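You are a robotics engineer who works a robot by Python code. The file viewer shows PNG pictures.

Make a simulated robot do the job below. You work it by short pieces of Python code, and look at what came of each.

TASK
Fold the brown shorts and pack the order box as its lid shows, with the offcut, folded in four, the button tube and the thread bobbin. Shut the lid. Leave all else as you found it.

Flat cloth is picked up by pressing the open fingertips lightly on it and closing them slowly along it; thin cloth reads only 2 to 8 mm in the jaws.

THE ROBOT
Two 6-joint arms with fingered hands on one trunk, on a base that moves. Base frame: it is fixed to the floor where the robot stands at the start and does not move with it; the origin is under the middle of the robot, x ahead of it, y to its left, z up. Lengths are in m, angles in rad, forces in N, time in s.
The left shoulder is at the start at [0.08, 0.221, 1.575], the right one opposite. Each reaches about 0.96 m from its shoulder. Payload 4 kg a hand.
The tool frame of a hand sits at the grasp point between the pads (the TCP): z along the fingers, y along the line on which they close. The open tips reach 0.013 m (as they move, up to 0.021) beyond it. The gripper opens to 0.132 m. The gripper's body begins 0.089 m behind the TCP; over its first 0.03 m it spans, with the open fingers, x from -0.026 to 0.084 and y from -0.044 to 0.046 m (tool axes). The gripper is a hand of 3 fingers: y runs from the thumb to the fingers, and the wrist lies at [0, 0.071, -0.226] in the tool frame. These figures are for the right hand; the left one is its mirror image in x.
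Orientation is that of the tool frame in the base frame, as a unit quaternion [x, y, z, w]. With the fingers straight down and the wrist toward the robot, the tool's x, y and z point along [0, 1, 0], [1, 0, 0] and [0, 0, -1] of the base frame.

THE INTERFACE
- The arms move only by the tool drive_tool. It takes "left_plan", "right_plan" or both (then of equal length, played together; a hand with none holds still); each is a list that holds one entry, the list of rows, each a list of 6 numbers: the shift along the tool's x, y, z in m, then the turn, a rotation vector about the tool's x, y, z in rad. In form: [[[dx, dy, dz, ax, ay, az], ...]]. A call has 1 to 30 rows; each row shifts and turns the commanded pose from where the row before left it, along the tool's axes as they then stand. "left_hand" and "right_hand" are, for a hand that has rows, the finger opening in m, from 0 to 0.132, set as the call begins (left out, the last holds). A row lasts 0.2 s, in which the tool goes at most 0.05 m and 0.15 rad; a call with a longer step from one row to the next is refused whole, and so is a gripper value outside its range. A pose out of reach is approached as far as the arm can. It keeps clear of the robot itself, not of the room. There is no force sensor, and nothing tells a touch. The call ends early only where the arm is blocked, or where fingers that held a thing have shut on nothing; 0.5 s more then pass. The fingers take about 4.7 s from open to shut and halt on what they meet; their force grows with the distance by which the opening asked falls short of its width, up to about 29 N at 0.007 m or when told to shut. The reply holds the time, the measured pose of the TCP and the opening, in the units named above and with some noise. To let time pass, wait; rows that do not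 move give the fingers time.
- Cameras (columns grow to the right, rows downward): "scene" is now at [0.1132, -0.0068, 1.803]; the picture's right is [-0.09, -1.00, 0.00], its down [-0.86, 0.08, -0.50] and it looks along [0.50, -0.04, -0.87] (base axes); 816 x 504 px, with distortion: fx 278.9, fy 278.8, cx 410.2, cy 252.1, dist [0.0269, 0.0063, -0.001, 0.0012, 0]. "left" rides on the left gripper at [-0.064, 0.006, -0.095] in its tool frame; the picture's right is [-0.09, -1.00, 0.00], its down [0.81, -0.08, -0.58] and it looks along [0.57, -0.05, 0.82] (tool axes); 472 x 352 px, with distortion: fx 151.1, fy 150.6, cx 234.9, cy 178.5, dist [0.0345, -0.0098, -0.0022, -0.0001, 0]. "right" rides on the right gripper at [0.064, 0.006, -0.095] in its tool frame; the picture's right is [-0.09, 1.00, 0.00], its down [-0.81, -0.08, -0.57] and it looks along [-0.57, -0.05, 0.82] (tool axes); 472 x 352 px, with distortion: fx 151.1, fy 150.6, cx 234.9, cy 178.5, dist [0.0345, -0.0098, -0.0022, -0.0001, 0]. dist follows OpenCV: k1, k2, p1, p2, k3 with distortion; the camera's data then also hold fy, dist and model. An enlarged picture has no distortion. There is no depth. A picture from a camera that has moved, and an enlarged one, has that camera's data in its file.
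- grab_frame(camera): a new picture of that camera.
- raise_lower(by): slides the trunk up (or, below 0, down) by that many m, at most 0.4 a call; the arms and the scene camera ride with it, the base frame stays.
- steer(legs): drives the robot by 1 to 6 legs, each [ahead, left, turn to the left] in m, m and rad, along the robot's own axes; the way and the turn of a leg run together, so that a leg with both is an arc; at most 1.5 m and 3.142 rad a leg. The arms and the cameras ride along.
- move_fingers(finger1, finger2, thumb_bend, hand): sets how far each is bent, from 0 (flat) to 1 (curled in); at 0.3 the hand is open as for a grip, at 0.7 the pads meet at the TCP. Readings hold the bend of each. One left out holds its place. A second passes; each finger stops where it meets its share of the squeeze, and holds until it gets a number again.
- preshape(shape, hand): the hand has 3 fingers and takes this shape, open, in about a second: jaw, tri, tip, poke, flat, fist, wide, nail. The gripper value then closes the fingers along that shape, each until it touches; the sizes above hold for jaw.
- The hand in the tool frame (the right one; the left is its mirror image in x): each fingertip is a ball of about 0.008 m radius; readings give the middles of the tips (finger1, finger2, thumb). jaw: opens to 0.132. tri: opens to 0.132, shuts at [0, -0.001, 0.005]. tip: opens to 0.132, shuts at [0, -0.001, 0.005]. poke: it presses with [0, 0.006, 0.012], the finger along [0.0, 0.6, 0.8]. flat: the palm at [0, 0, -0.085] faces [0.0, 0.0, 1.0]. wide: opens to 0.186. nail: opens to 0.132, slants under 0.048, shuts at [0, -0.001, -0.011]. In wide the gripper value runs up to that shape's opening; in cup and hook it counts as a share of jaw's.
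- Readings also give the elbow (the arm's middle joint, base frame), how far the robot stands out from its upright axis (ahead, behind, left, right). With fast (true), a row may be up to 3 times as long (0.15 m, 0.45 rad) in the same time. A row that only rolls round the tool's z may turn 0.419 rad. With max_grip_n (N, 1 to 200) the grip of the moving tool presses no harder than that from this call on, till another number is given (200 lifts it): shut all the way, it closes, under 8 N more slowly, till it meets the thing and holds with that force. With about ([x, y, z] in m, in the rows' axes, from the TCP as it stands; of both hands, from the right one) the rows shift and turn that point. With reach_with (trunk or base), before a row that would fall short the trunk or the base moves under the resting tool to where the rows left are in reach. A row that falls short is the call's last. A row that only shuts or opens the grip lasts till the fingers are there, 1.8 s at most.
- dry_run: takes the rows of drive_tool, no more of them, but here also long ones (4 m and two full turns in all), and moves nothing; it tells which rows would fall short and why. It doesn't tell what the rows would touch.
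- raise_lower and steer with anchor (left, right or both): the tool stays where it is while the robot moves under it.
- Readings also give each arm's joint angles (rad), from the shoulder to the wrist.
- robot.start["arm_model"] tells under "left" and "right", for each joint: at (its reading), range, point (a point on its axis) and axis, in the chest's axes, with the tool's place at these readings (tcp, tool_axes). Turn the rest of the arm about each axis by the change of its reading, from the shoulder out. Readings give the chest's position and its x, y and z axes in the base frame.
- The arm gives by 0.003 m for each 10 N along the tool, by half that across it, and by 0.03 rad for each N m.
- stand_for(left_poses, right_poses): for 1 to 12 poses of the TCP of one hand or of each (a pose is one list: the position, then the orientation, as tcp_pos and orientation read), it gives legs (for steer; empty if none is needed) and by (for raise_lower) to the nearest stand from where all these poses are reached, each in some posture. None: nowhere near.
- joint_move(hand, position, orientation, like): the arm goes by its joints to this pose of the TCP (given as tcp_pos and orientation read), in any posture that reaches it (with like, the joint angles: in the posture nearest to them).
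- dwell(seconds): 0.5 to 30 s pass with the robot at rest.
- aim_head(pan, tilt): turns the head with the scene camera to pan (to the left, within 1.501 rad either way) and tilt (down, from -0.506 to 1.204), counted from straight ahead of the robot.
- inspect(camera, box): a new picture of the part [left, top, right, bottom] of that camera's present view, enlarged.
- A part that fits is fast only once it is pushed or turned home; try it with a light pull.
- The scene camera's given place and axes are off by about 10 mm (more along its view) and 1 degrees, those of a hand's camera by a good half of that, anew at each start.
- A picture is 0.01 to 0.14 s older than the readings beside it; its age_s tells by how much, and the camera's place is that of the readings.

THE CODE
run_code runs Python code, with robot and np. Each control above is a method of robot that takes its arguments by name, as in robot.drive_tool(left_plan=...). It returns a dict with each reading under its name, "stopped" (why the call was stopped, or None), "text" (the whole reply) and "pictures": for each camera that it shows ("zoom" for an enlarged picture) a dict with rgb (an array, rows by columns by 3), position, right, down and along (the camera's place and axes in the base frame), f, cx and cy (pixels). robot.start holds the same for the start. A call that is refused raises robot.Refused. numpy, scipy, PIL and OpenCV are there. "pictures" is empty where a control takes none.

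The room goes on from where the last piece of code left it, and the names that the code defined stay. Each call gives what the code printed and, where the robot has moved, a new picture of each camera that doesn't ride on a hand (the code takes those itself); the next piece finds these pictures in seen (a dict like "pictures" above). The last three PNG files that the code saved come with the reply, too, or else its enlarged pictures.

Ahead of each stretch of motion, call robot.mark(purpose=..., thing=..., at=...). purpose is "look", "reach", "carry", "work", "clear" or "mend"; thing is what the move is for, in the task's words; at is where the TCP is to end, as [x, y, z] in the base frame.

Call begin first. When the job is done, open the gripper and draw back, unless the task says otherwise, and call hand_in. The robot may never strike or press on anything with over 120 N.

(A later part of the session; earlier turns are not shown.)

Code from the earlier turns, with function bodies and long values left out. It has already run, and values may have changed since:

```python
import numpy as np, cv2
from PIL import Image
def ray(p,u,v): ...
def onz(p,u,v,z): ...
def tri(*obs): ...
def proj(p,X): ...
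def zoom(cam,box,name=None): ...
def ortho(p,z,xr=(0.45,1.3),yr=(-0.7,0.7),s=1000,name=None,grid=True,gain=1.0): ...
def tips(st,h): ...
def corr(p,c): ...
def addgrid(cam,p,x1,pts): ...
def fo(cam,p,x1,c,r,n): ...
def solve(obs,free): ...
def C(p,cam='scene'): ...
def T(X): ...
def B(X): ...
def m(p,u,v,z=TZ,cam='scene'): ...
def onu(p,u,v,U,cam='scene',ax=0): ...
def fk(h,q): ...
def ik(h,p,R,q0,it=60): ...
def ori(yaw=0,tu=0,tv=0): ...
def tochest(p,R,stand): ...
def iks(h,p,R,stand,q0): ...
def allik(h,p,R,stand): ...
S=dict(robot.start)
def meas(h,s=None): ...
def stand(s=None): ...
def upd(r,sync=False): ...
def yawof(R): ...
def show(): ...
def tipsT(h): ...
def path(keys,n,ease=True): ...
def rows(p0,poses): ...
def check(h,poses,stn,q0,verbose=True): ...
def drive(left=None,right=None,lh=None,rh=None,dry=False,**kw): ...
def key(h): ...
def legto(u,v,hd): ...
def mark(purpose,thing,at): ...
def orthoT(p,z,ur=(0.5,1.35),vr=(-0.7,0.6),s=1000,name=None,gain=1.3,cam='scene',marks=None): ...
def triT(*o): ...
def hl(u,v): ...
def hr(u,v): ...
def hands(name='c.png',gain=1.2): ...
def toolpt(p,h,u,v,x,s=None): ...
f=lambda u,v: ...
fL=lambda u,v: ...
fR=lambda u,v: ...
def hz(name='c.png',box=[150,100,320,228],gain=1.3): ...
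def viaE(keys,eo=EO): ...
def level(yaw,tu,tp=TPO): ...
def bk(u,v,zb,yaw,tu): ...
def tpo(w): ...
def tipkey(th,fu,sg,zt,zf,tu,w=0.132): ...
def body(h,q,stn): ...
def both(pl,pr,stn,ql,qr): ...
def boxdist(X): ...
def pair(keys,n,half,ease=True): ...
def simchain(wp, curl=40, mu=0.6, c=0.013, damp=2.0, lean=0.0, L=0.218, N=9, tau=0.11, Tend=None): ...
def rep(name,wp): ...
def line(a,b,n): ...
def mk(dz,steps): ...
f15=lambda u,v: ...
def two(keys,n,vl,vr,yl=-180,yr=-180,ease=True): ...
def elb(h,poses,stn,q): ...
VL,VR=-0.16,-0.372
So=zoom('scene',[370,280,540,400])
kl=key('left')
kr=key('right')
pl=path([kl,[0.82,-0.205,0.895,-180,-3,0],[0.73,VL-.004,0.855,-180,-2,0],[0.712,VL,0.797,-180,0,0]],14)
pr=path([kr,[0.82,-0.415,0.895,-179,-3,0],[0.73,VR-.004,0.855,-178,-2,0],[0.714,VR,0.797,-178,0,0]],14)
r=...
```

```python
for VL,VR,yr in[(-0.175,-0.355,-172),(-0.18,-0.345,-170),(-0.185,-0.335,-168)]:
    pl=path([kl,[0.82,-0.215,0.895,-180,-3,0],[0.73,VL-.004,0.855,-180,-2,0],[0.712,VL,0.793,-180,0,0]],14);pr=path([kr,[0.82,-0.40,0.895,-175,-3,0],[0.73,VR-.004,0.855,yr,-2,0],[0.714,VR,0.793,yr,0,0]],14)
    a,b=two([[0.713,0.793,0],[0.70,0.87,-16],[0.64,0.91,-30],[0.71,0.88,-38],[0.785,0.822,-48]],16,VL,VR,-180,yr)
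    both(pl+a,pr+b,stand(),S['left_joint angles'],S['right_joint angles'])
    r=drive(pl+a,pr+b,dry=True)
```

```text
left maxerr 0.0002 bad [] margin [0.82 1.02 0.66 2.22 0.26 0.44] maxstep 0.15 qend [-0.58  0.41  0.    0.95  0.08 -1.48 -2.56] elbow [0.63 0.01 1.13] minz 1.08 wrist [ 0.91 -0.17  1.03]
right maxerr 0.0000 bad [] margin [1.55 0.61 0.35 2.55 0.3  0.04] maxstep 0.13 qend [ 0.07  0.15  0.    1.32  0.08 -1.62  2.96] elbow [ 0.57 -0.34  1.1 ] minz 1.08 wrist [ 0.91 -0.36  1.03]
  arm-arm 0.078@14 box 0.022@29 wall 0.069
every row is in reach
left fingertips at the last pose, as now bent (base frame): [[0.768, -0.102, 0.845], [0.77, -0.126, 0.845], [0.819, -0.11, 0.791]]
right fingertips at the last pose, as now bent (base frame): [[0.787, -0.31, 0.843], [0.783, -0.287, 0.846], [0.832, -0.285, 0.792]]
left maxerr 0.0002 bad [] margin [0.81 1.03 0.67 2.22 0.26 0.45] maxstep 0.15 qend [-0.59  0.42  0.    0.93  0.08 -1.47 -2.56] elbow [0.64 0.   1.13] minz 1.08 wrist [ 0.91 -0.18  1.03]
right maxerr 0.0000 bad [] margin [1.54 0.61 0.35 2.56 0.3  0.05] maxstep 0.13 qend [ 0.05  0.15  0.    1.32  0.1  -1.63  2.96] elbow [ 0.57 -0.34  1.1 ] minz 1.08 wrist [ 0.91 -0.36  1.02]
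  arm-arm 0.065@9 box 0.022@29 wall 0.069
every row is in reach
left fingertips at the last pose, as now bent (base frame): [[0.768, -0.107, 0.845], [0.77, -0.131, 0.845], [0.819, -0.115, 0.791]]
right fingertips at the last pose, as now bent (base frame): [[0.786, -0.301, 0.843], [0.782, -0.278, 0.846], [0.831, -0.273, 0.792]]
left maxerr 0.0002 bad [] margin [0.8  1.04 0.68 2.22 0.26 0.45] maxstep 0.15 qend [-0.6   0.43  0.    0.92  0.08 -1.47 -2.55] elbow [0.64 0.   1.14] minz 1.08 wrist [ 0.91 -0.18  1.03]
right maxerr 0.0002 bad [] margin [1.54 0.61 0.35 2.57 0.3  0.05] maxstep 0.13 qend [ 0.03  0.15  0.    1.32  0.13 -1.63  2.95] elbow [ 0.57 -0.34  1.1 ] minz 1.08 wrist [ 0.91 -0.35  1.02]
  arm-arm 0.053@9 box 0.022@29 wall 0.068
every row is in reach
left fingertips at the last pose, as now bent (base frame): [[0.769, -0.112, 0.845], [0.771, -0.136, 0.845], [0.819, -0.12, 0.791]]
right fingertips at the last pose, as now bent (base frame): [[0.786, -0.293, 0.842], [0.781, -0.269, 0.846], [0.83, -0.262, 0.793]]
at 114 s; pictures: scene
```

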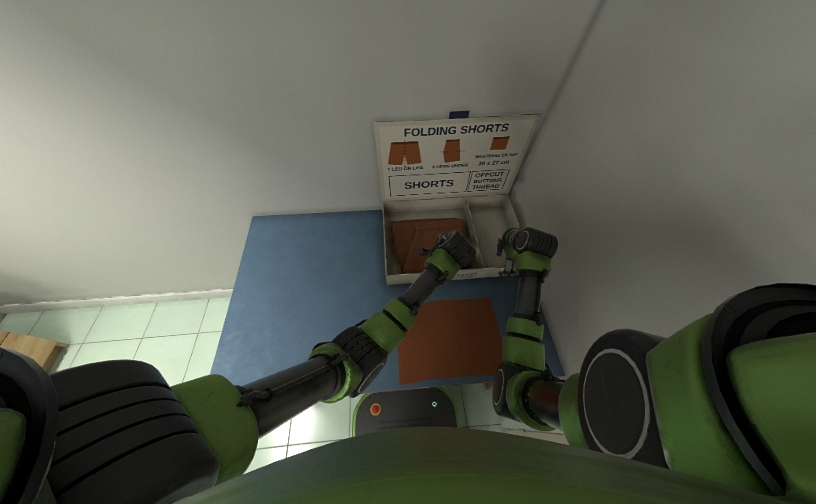

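```python
VL,VR,yr=-0.163,-0.358,-173
pl=path([kl,[0.82,-0.21,0.895,-180,-3,0],[0.73,VL-.004,0.855,-180,-2,0],[0.712,VL,0.802,-180,0,0]],14)+path([[0.712,VL,0.802,-180,0,0],[0.712,VL,0.7915,-180,0,0]],3)
pr=path([kr,[0.82,-0.40,0.895,-175,-3,0],[0.73,VR-.002,0.855,yr,-2,0],[0.714,VR,0.802,yr,0,0]],14)+path([[0.714,VR,0.802,yr,0,0],[0.714,VR,0.7915,yr,0,0]],3)
r=drive(pl,pr,dry=True)
if 'every row is in reach' in r['text']:
    mark('reach','offcut',[0.714,VR,0.7915])
    r=drive(pl,pr,lh=0.045,rh=0.045);show();H=hands();print(tipsT('left'),tipsT('right'))
    Zs=zoom('scene',[380,190,530,290]);orthoT(Zs,0.81,ur=(0.9,1.26),vr=(-0.6,-0.05),s=1800,name='a.png',gain=1.7)
```

```text
every row is in reach
left fingertips at the last pose, as now bent (base frame): [[0.686, -0.097, 0.786], [0.688, -0.121, 0.786], [0.76, -0.103, 0.787]]
right fingertips at the last pose, as now bent (base frame): [[0.708, -0.319, 0.786], [0.703, -0.295, 0.786], [0.776, -0.293, 0.787]]
t 117.3 stand [ 0.3954 -0.1113 -0.0075  1.4604]
left [ 0.7112 -0.1633  0.7947] err [-0.8367 -0.3378  3.2   ] rot [-0.001 -0.001 -0.001] yaw 180 w 0.0448 q [-1.018, -0.145, 0.0, 1.639, -0.639, -1.166, -1.96] 
   tips [[-0.0123, 0.0302, 0.0056], [0.0123, 0.0304, 0.0041], [-0.0005, -0.0321, 0.0037]] [0.56, 0.56, 0.57]
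right [ 0.7127 -0.3582  0.7944] err [-1.2961 -0.2101  2.9   ] rot [ 0.003  0.    -0.001] yaw -173 w 0.046 q [0.211, -0.522, 0.0, 1.92, 0.318, -0.756, 2.648] 
   tips [[0.0111, 0.0311, 0.0056], [-0.0121, 0.0309, 0.005], [0.0003, -0.0323, 0.0042]] [0.56, 0.56, 0.56]
[[ 0.681  -0.151   0.789 ]
 [ 0.6808 -0.1756  0.7906]
 [ 0.7433 -0.1629  0.791 ]] [[ 0.6832 -0.373   0.7888]
 [ 0.6806 -0.3499  0.7894]
 [ 0.7448 -0.3546  0.7902]]
at 117 s; pictures: scene, c.png, a.png
```

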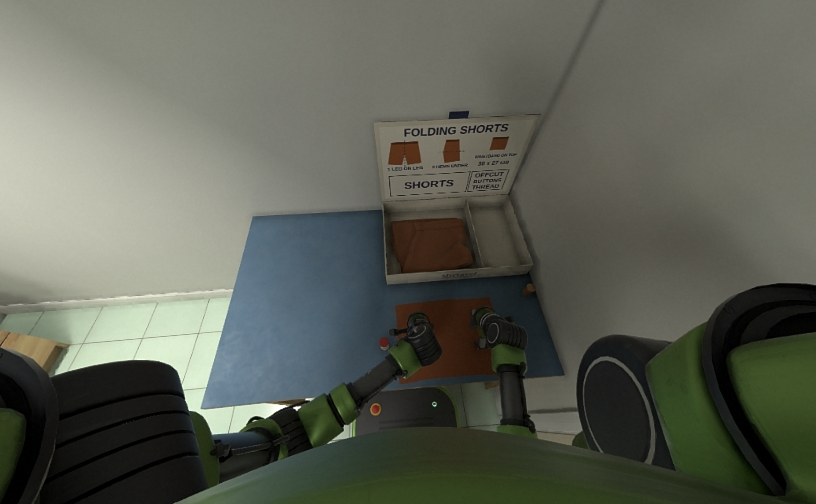

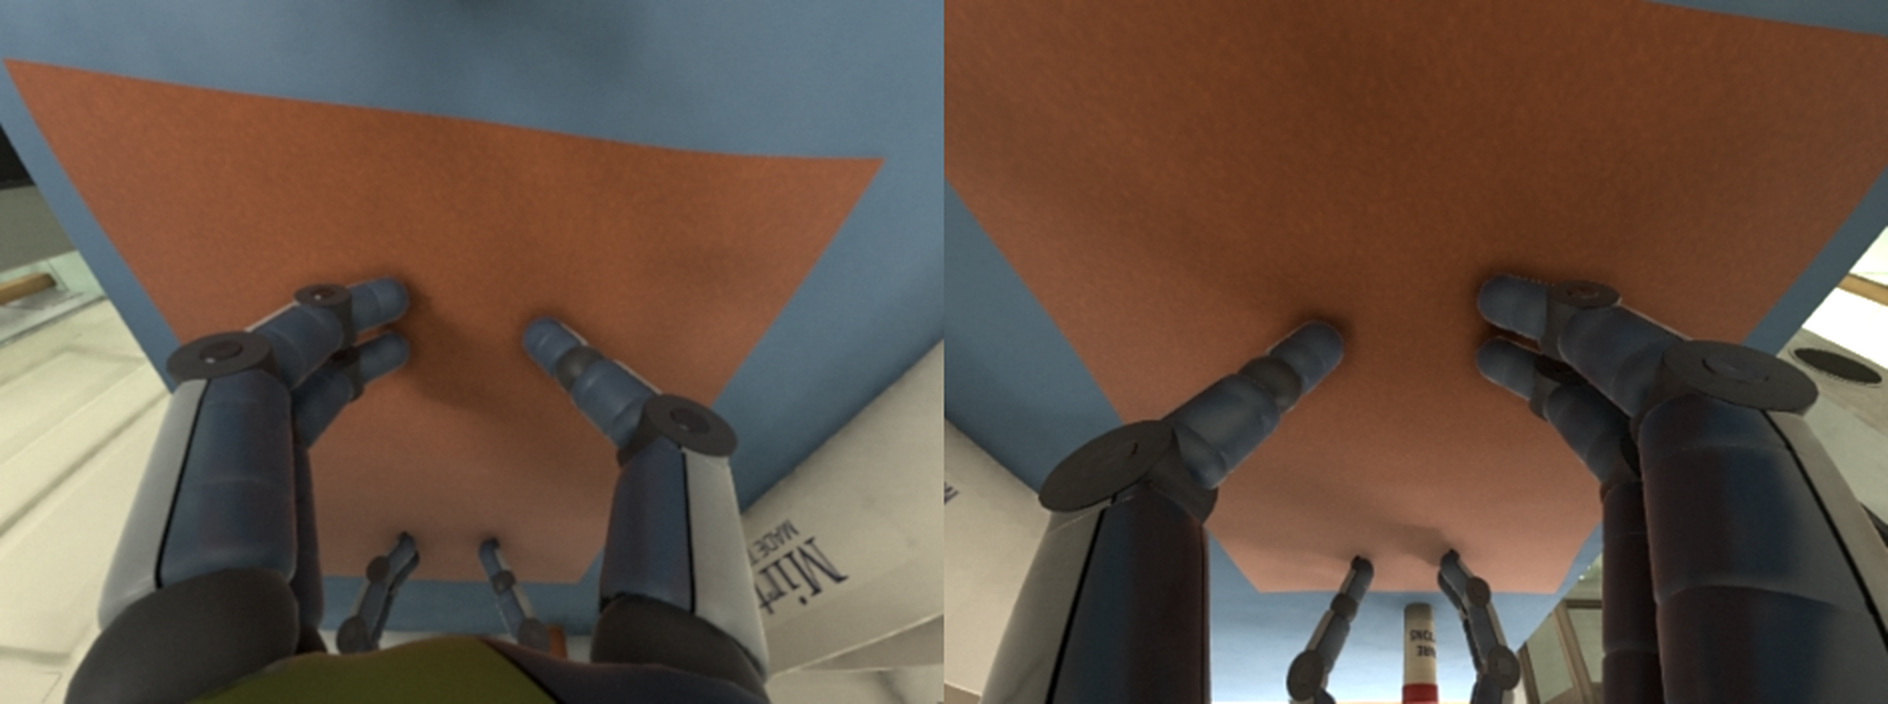

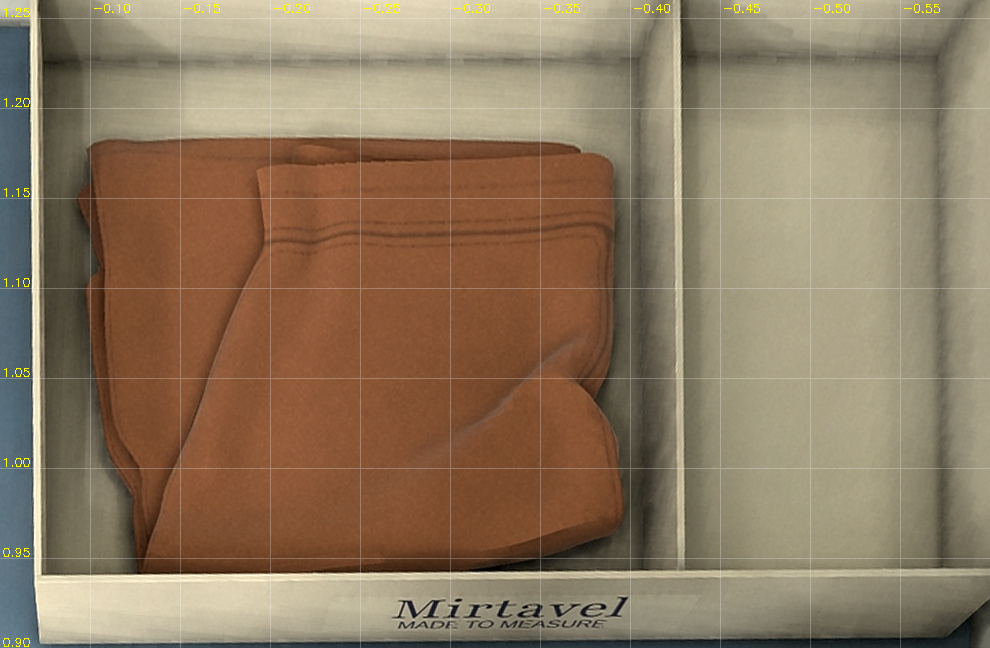

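```python
mark('work','offcut',[0.714,VR,0.792])
a=[0.712,VL,0.792,-180,-1.2,0];b=[0.714,VR,0.792,yr,-1.2,0]
r=drive(path([a,a],10),path([b,b],10),lh=0.0,rh=0.0);show();H=hands()
So=zoom('scene',[370,280,540,400]);orthoT(So,0.781,ur=(0.55,0.92),vr=(-0.62,0.0),s=1800,name='a.png',gain=1.5);
```

```text
t 119.9 stand [ 0.3953 -0.1112 -0.0075  1.4601]
left [ 0.7118 -0.1638  0.7958] err [-0.1716 -0.7935  3.8   ] rot [-0.002 -0.007 -0.001] yaw 180 w 0.0 q [-1.007, -0.14, 0.0, 1.642, -0.62, -1.171, -1.981] 
   tips [[-0.0119, 0.0058, 0.0063], [0.0115, 0.006, 0.0063], [-0.0005, -0.0084, 0.0054]] [0.71, 0.71, 0.7]
right [ 0.7137 -0.358   0.7948] err [-0.275   0.0075  2.8   ] rot [-0.002 -0.008 -0.001] yaw -173 w 0.0 q [0.197, -0.513, 0.0, 1.92, 0.291, -0.77, 2.677] 
   tips [[0.0118, 0.0052, 0.0054], [-0.0121, 0.0035, 0.0056], [0.0001, -0.0099, 0.0041]] [0.71, 0.71, 0.69]
at 121 s; pictures: scene, c.png, a.png
```

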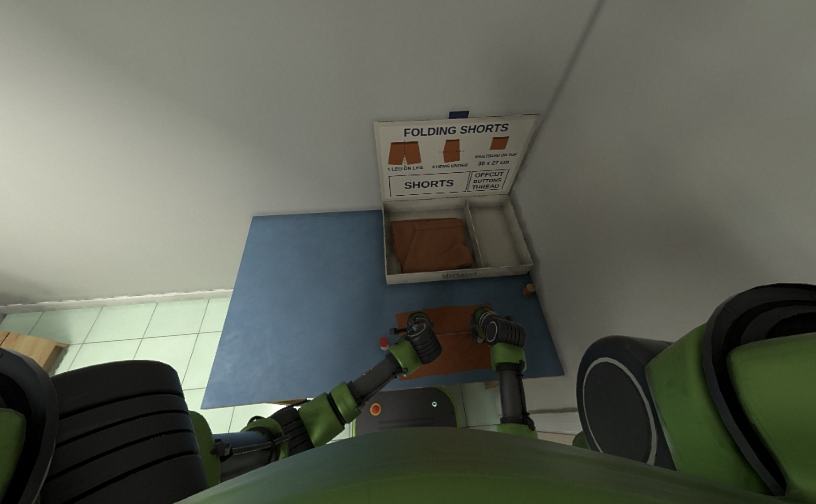

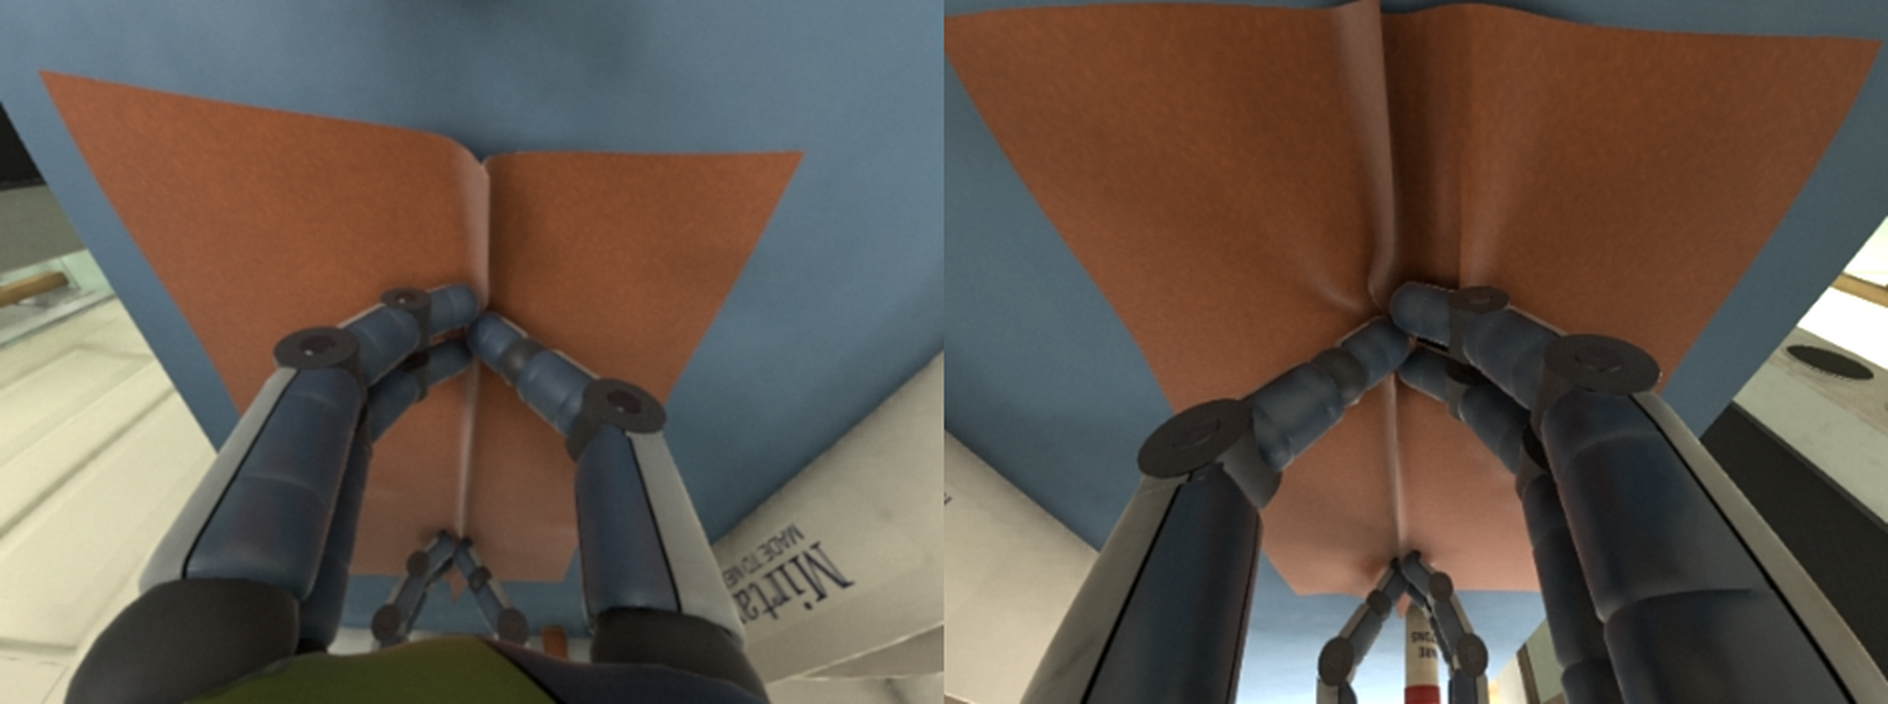

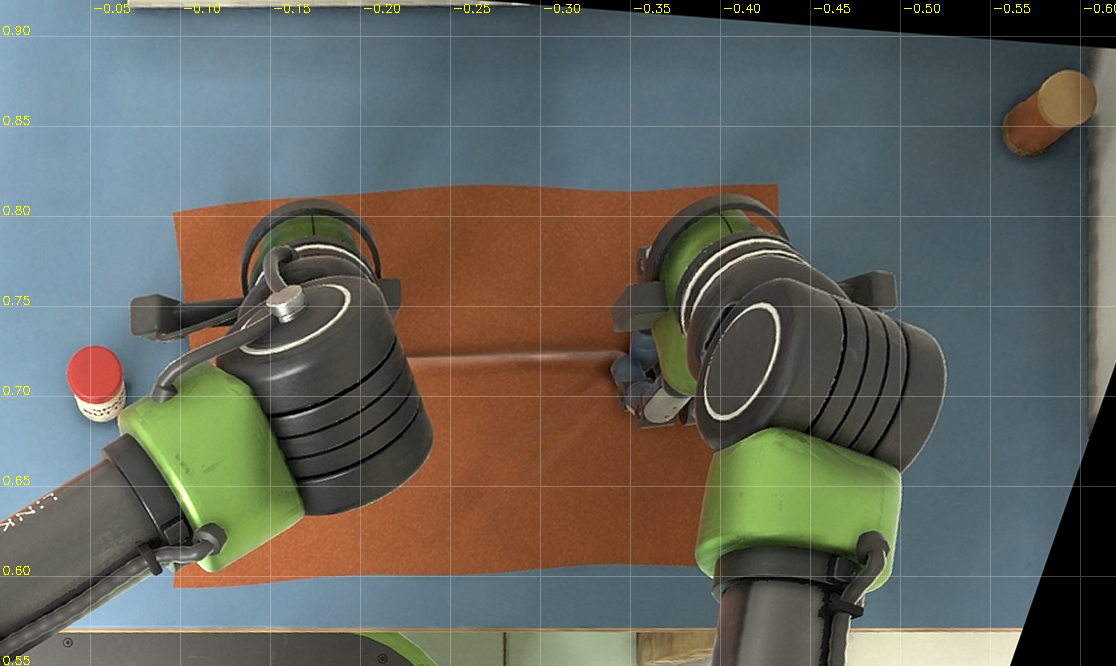

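```python
hz('c.png',box=[195,125,285,195],gain=1.6)
Zs=zoom('scene',[455,320,495,350]);Image.fromarray(np.clip(Zs['rgb']*1.8,0,255).astype(np.uint8)).save('a.png')
hz('b.png',box=[205,255,255,315],gain=1.6)
```

```text
at 121 s; pictures: c.png, a.png, b.png
```

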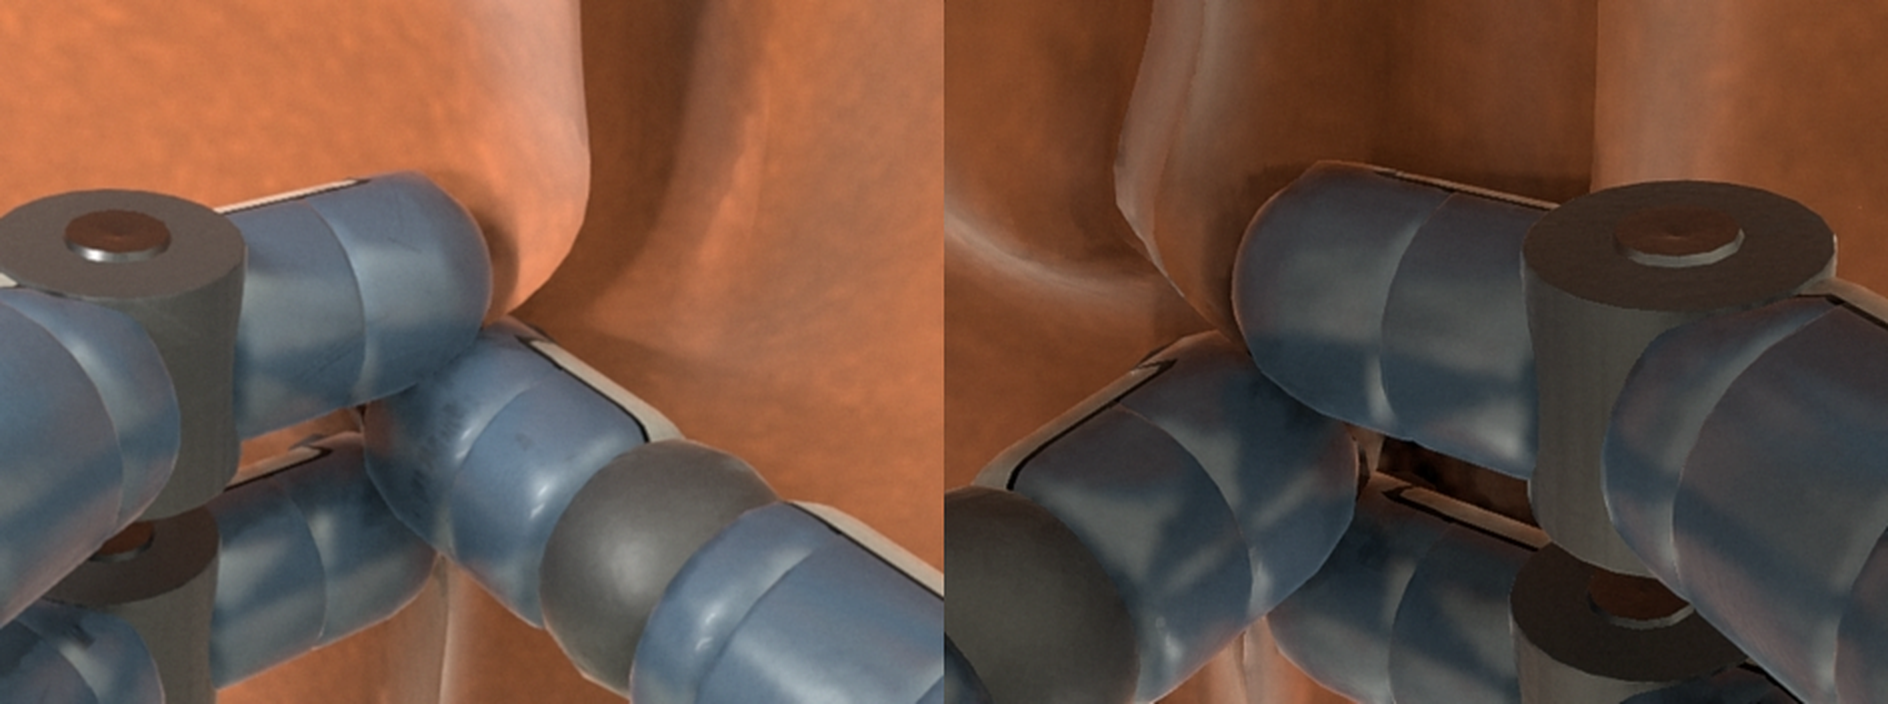

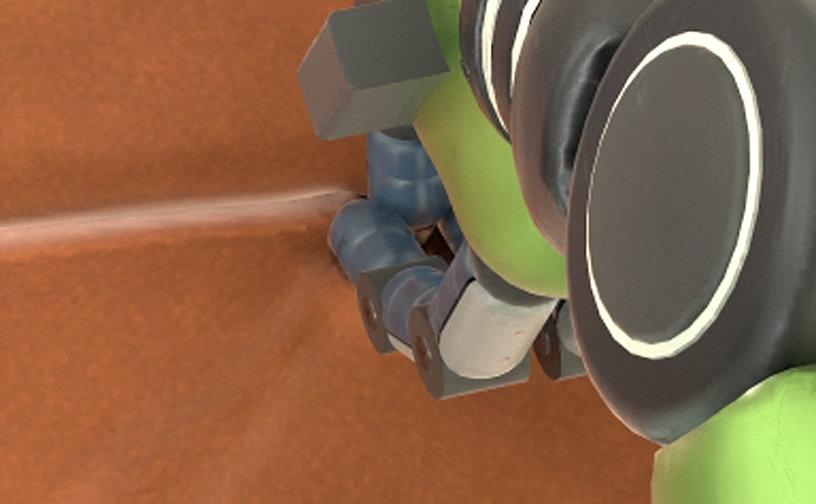

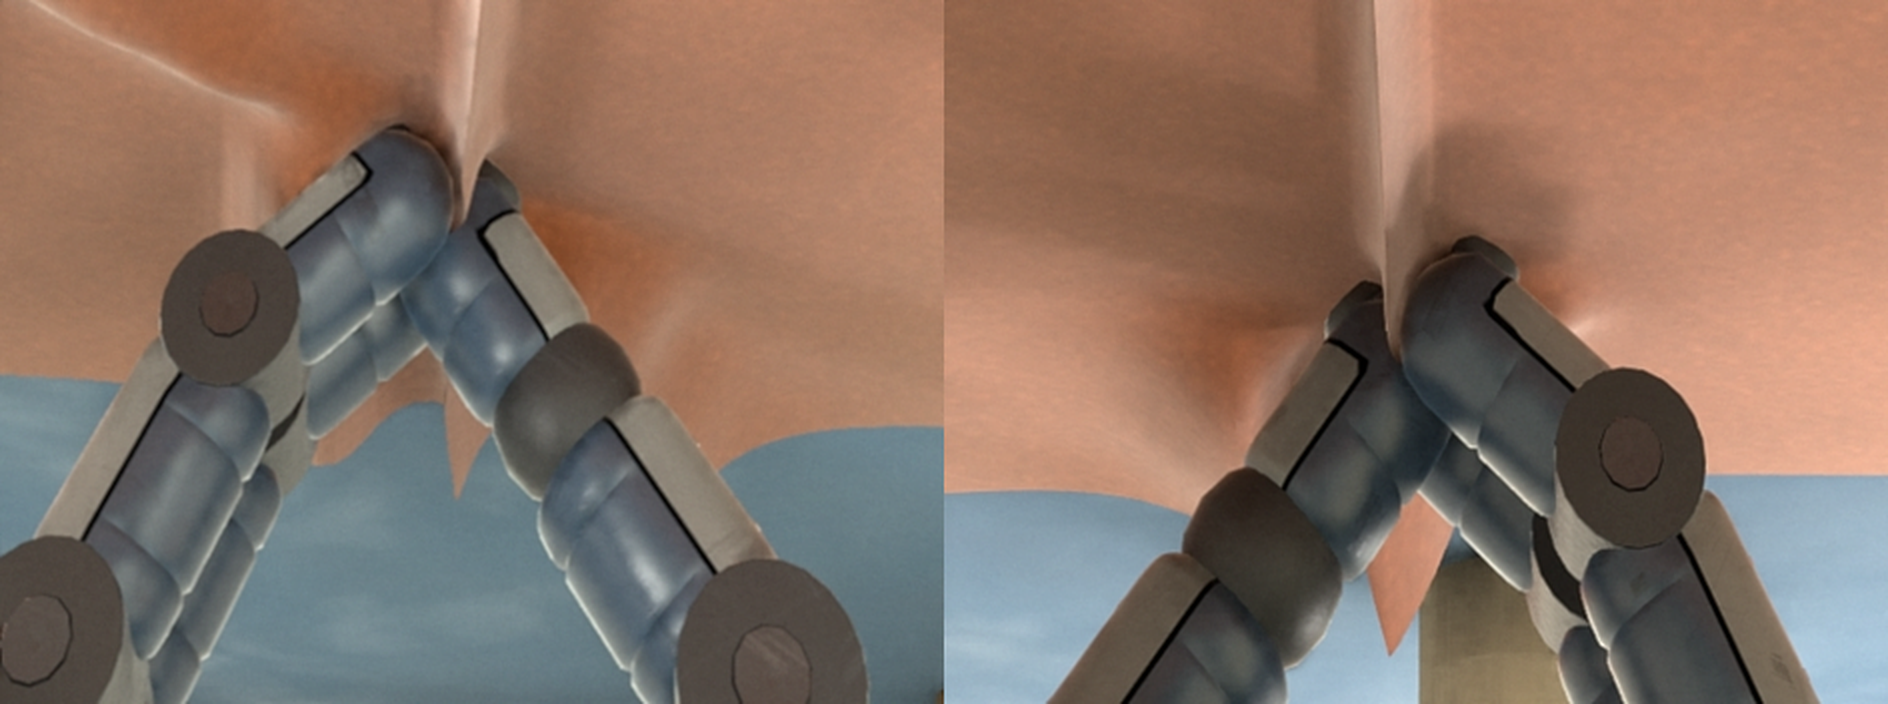

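```python
a2=[0.712,VL,0.812,-180,-1.2,0];b2=[0.714,VR,0.812,yr,-1.2,0]
r=drive(path([a,a2],4),path([b,b2],4));show();H=hands();hz('b.png',box=[195,250,265,315],gain=1.6)
```

```text
t 122.4 stand [ 0.3954 -0.1113 -0.0075  1.46  ]
left [ 0.7114 -0.1642  0.8124] err [-0.6029 -1.1596  0.4   ] rot [ 0.001 -0.001 -0.001] yaw 180 w 0.0 q [-1.009, -0.147, 0.0, 1.698, -0.604, -1.215, -2.012] 
   tips [[-0.0119, 0.002, 0.0051], [0.012, 0.0041, 0.0055], [0.0002, -0.0063, 0.0029]] [0.72, 0.72, 0.7]
right [ 0.7133 -0.3575  0.8117] err [-0.7327  0.5466 -0.3   ] rot [ 0.001  0.    -0.001] yaw -173 w 0.0 q [0.195, -0.525, 0.0, 1.979, 0.278, -0.822, 2.698] 
   tips [[0.0122, 0.002, 0.0042], [-0.012, 0.0006, 0.0043], [0.0003, -0.0078, 0.0033]] [0.72, 0.73, 0.73]
at 123 s; pictures: scene, c.png, b.png
```

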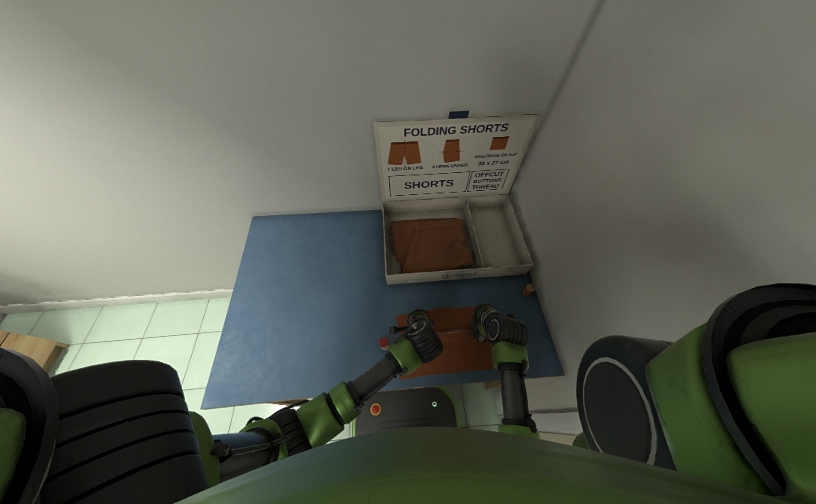

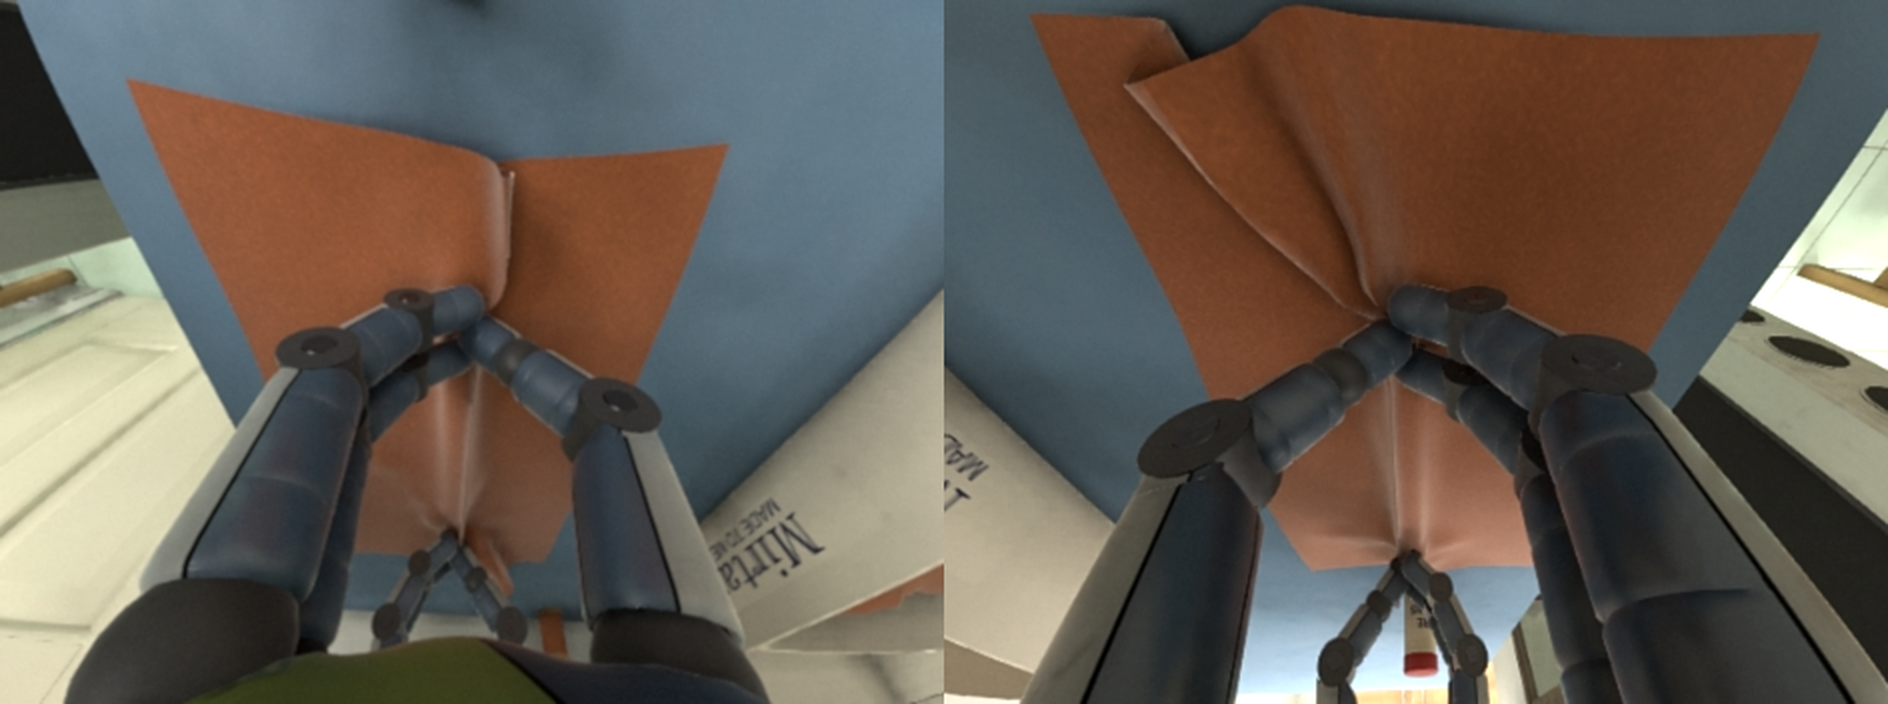

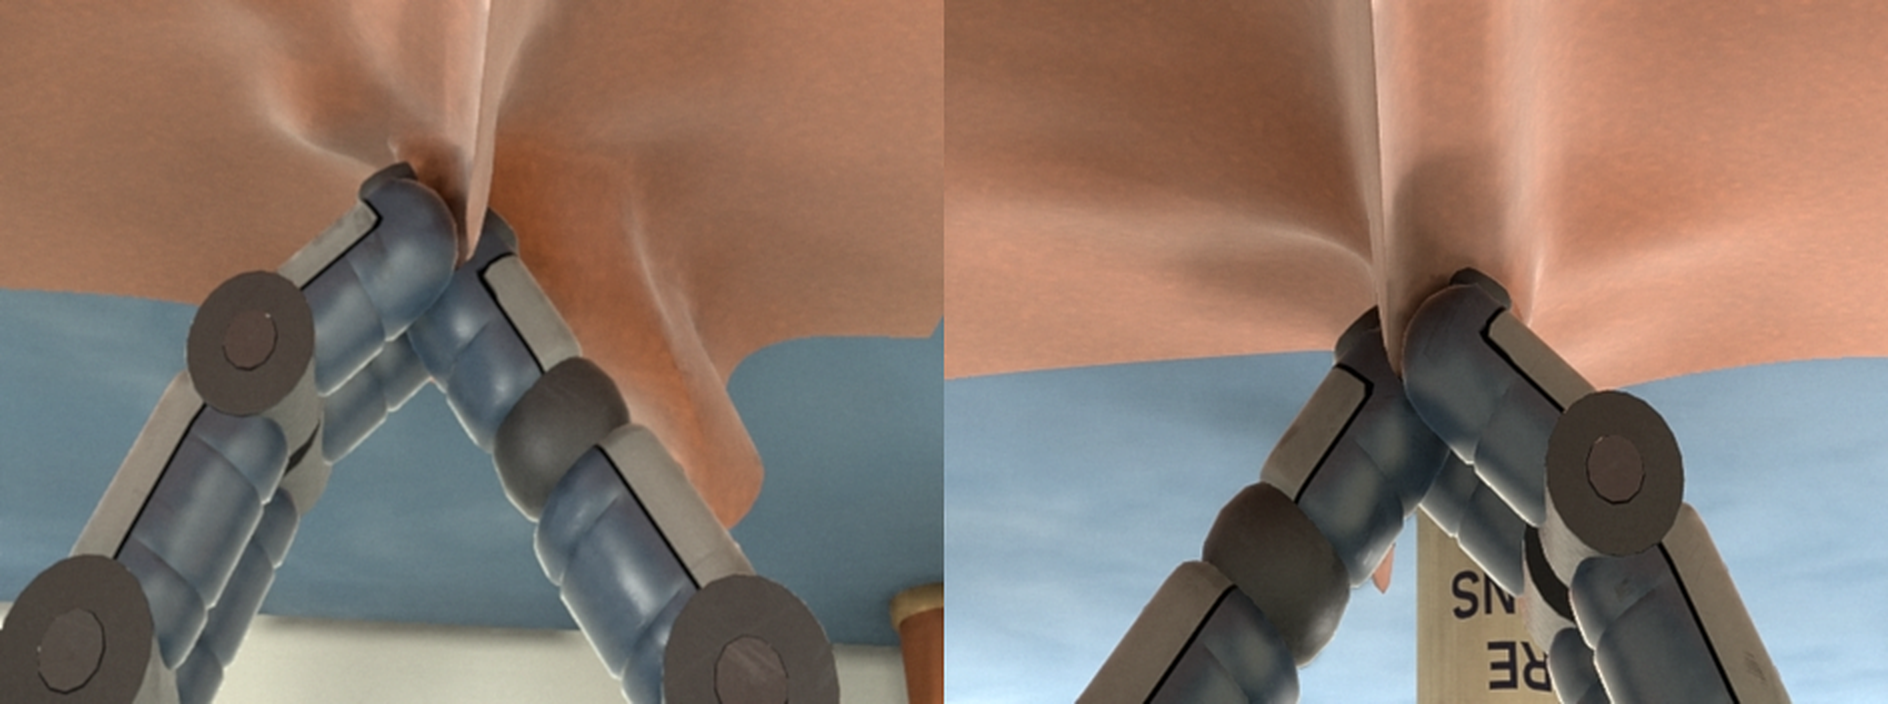

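```python
pl,pr=two([[0.713,0.812,-1.2],[0.70,0.885,-14],[0.665,0.932,-25],[0.635,0.942,-30]],12,VL,VR,-180,yr)
both(pl,pr,stand(),S['left_joint angles'],S['right_joint angles'])
r=drive(pl,pr,dry=True)
if 'every row is in reach' in r['text']:
    mark('work','offcut',pr[-1][0])
    r=drive(pl,pr);show();H=hands()
    Zs=zoom('scene',[375,310,535,410]);Image.fromarray(np.clip(Zs['rgb']*1.6,0,255).astype(np.uint8)).save('a.png')
```

```text
left maxerr 0.0002 bad [] margin [0.87 1.   0.55 2.31 0.17 0.7 ] maxstep 0.09 qend [-0.91 -0.08  0.    2.02 -0.14 -1.83 -2.26] elbow [0.49 0.1  1.08] minz 1.08 wrist [ 0.69 -0.16  1.17]
right maxerr 0.0002 bad [] margin [1.69 0.62 0.25 2.62 0.28 0.09] maxstep 0.12 qend [ 0.15 -0.44  0.    2.31  0.1  -1.72  2.91] elbow [ 0.35 -0.31  1.1 ] minz 1.10 wrist [ 0.69 -0.37  1.17]
  arm-arm 0.092@0 box 0.079@0 wall 0.164
every row is in reach
left fingertips at the last pose, as now bent (base frame): [[0.641, -0.101, 0.938], [0.641, -0.125, 0.939], [0.65, -0.112, 0.935]]
right fingertips at the last pose, as now bent (base frame): [[0.661, -0.319, 0.938], [0.657, -0.295, 0.939], [0.668, -0.305, 0.934]]
t 125.7 stand [ 0.3954 -0.1113 -0.0075  1.46  ]
left [ 0.6346 -0.1642  0.9429] err [-0.3618 -1.2108  0.9   ] rot [0.    0.002 0.002] yaw -180 w 0.0 q [-0.908, -0.059, 0.0, 2.005, -0.143, -1.838, -2.274] 
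   tips [[-0.0119, 0.0017, 0.0036], [0.012, 0.0041, 0.0055], [0.0002, -0.0063, 0.0029]] [0.72, 0.72, 0.7]
right [ 0.6351 -0.3576  0.9419] err [ 0.0967  0.41   -0.1   ] rot [ 0.006 -0.001  0.002] yaw -172 w 0.0 q [0.166, -0.421, 0.0, 2.307, 0.113, -1.73, 2.897] 
   tips [[0.0122, 0.002, 0.0042], [-0.012, 0.0007, 0.0043], [0.0003, -0.0078, 0.0033]] [0.72, 0.73, 0.73]
at 126 s; pictures: scene, c.png, a.png
```

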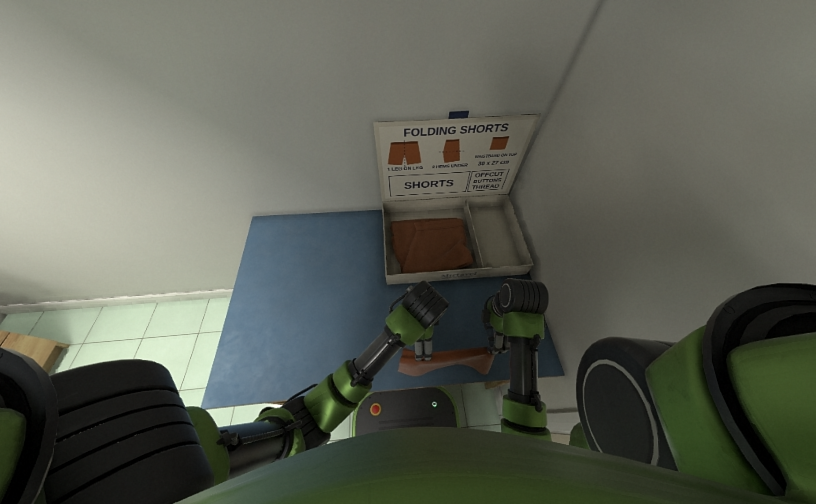

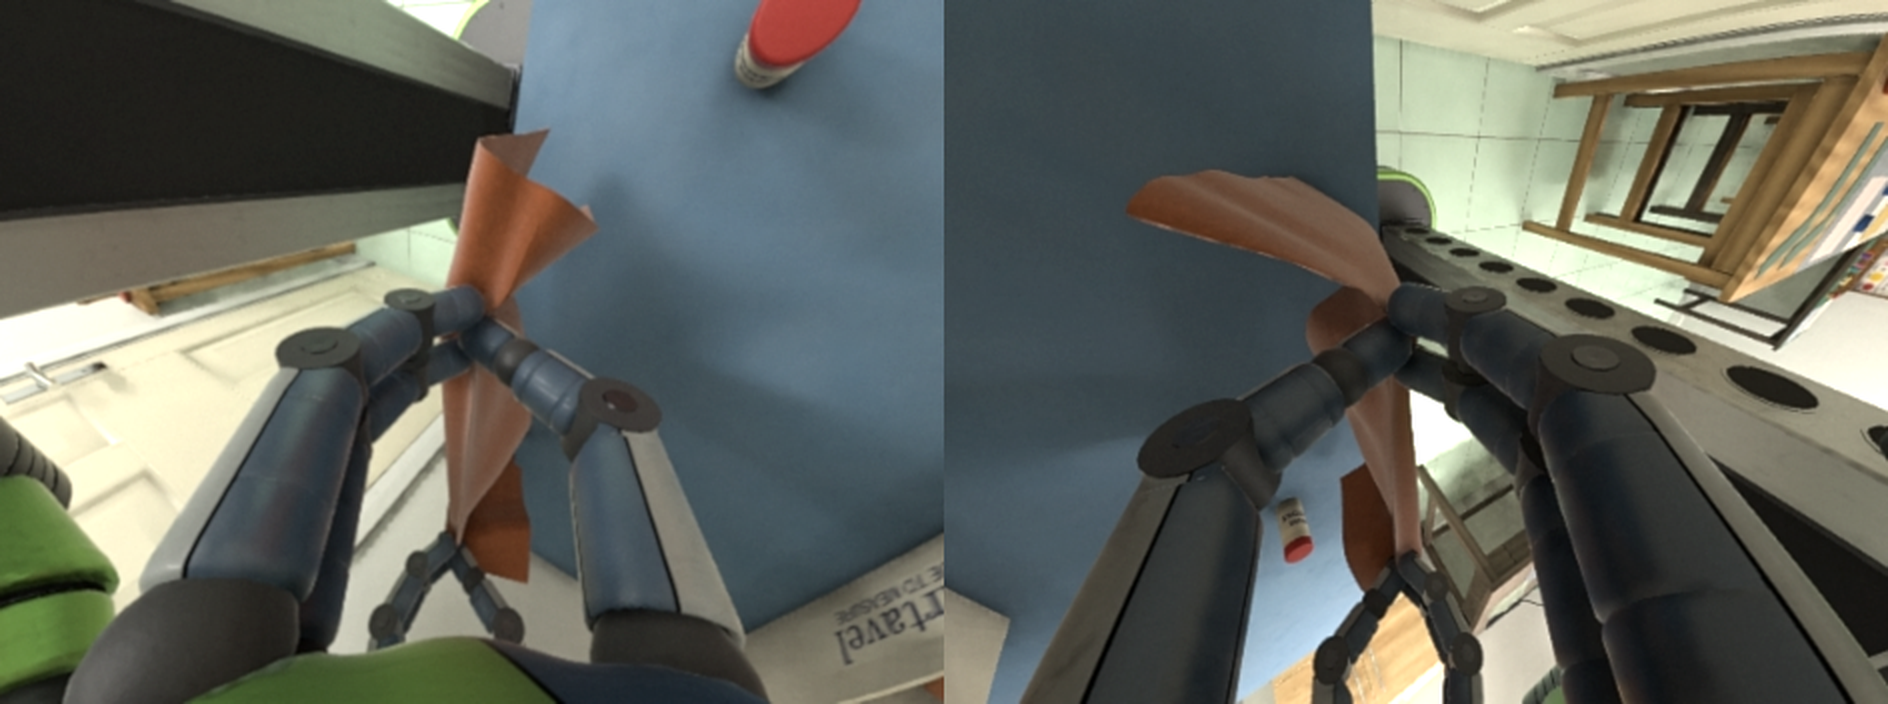

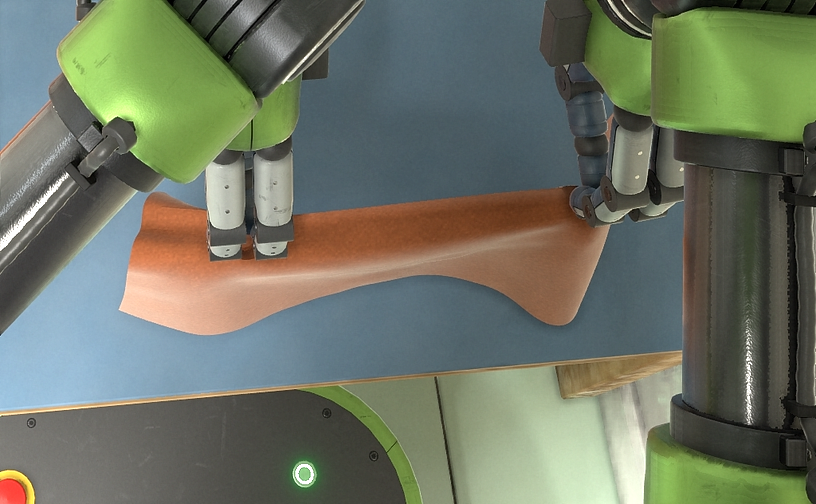

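```python
pl,pr=two([[0.635,0.942,-30],[0.68,0.922,-29],[0.728,0.888,-27],[0.777,0.845,-24],[0.822,0.808,-22]],13,VL,VR,-180,yr)
both(pl,pr,stand(),S['left_joint angles'],S['right_joint angles'])
r=drive(pl,pr,dry=True)
if 'every row is in reach' in r['text']:
    mark('work','offcut',pr[-1][0])
    r=drive(pl,pr);show();H=hands()
    So=zoom('scene',[370,280,540,400]);orthoT(So,0.783,ur=(0.55,0.92),vr=(-0.62,0.0),s=1800,name='a.png',gain=1.5)
```

```text
left maxerr 0.0001 bad [] margin [0.97 1.08 0.57 2.67 0.18 0.54] maxstep 0.08 qend [-0.64  0.2   0.    1.31 -0.19 -1.26 -2.46] elbow [0.57 0.04 1.1 ] minz 1.08 wrist [ 0.84 -0.16  1.04]
right maxerr 0.0002 bad [] margin [1.72 0.73 0.27 2.75 0.29 0.07] maxstep 0.08 qend [ 0.09 -0.04  0.    1.59  0.11 -1.26  2.93] elbow [ 0.5  -0.33  1.08] minz 1.08 wrist [ 0.84 -0.37  1.04]
  arm-arm 0.092@1 box 0.012@12 wall 0.164
every row is in reach
left fingertips at the last pose, as now bent (base frame): [[0.829, -0.085, 0.804], [0.828, -0.109, 0.804], [0.837, -0.097, 0.802]]
right fingertips at the last pose, as now bent (base frame): [[0.848, -0.303, 0.804], [0.845, -0.279, 0.804], [0.855, -0.29, 0.801]]
t 129.2 stand [ 0.3954 -0.1113 -0.0075  1.46  ]
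left [ 0.8214 -0.1643  0.8085] err [-0.5506 -1.3195  0.5   ] rot [-0.004  0.001  0.001] yaw 180 w 0.0 q [-0.639, 0.218, 0.0, 1.297, -0.194, -1.264, -2.461] 
   tips [[-0.0119, 0.0017, 0.0036], [0.012, 0.0041, 0.0055], [0.0003, -0.0046, 0.0028]] [0.72, 0.72, 0.7]
right [ 0.8214 -0.3578  0.8079] err [-0.5985  0.2424 -0.1   ] rot [0.004 0.006 0.005] yaw -172 w 0.0 q [0.094, -0.023, 0.0, 1.588, 0.119, -1.269, 2.915] 
   tips [[0.0122, 0.002, 0.0042], [-0.012, 0.0007, 0.0043], [0.0003, -0.0078, 0.0033]] [0.72, 0.73, 0.73]
at 130 s; pictures: scene, c.png, a.png
```

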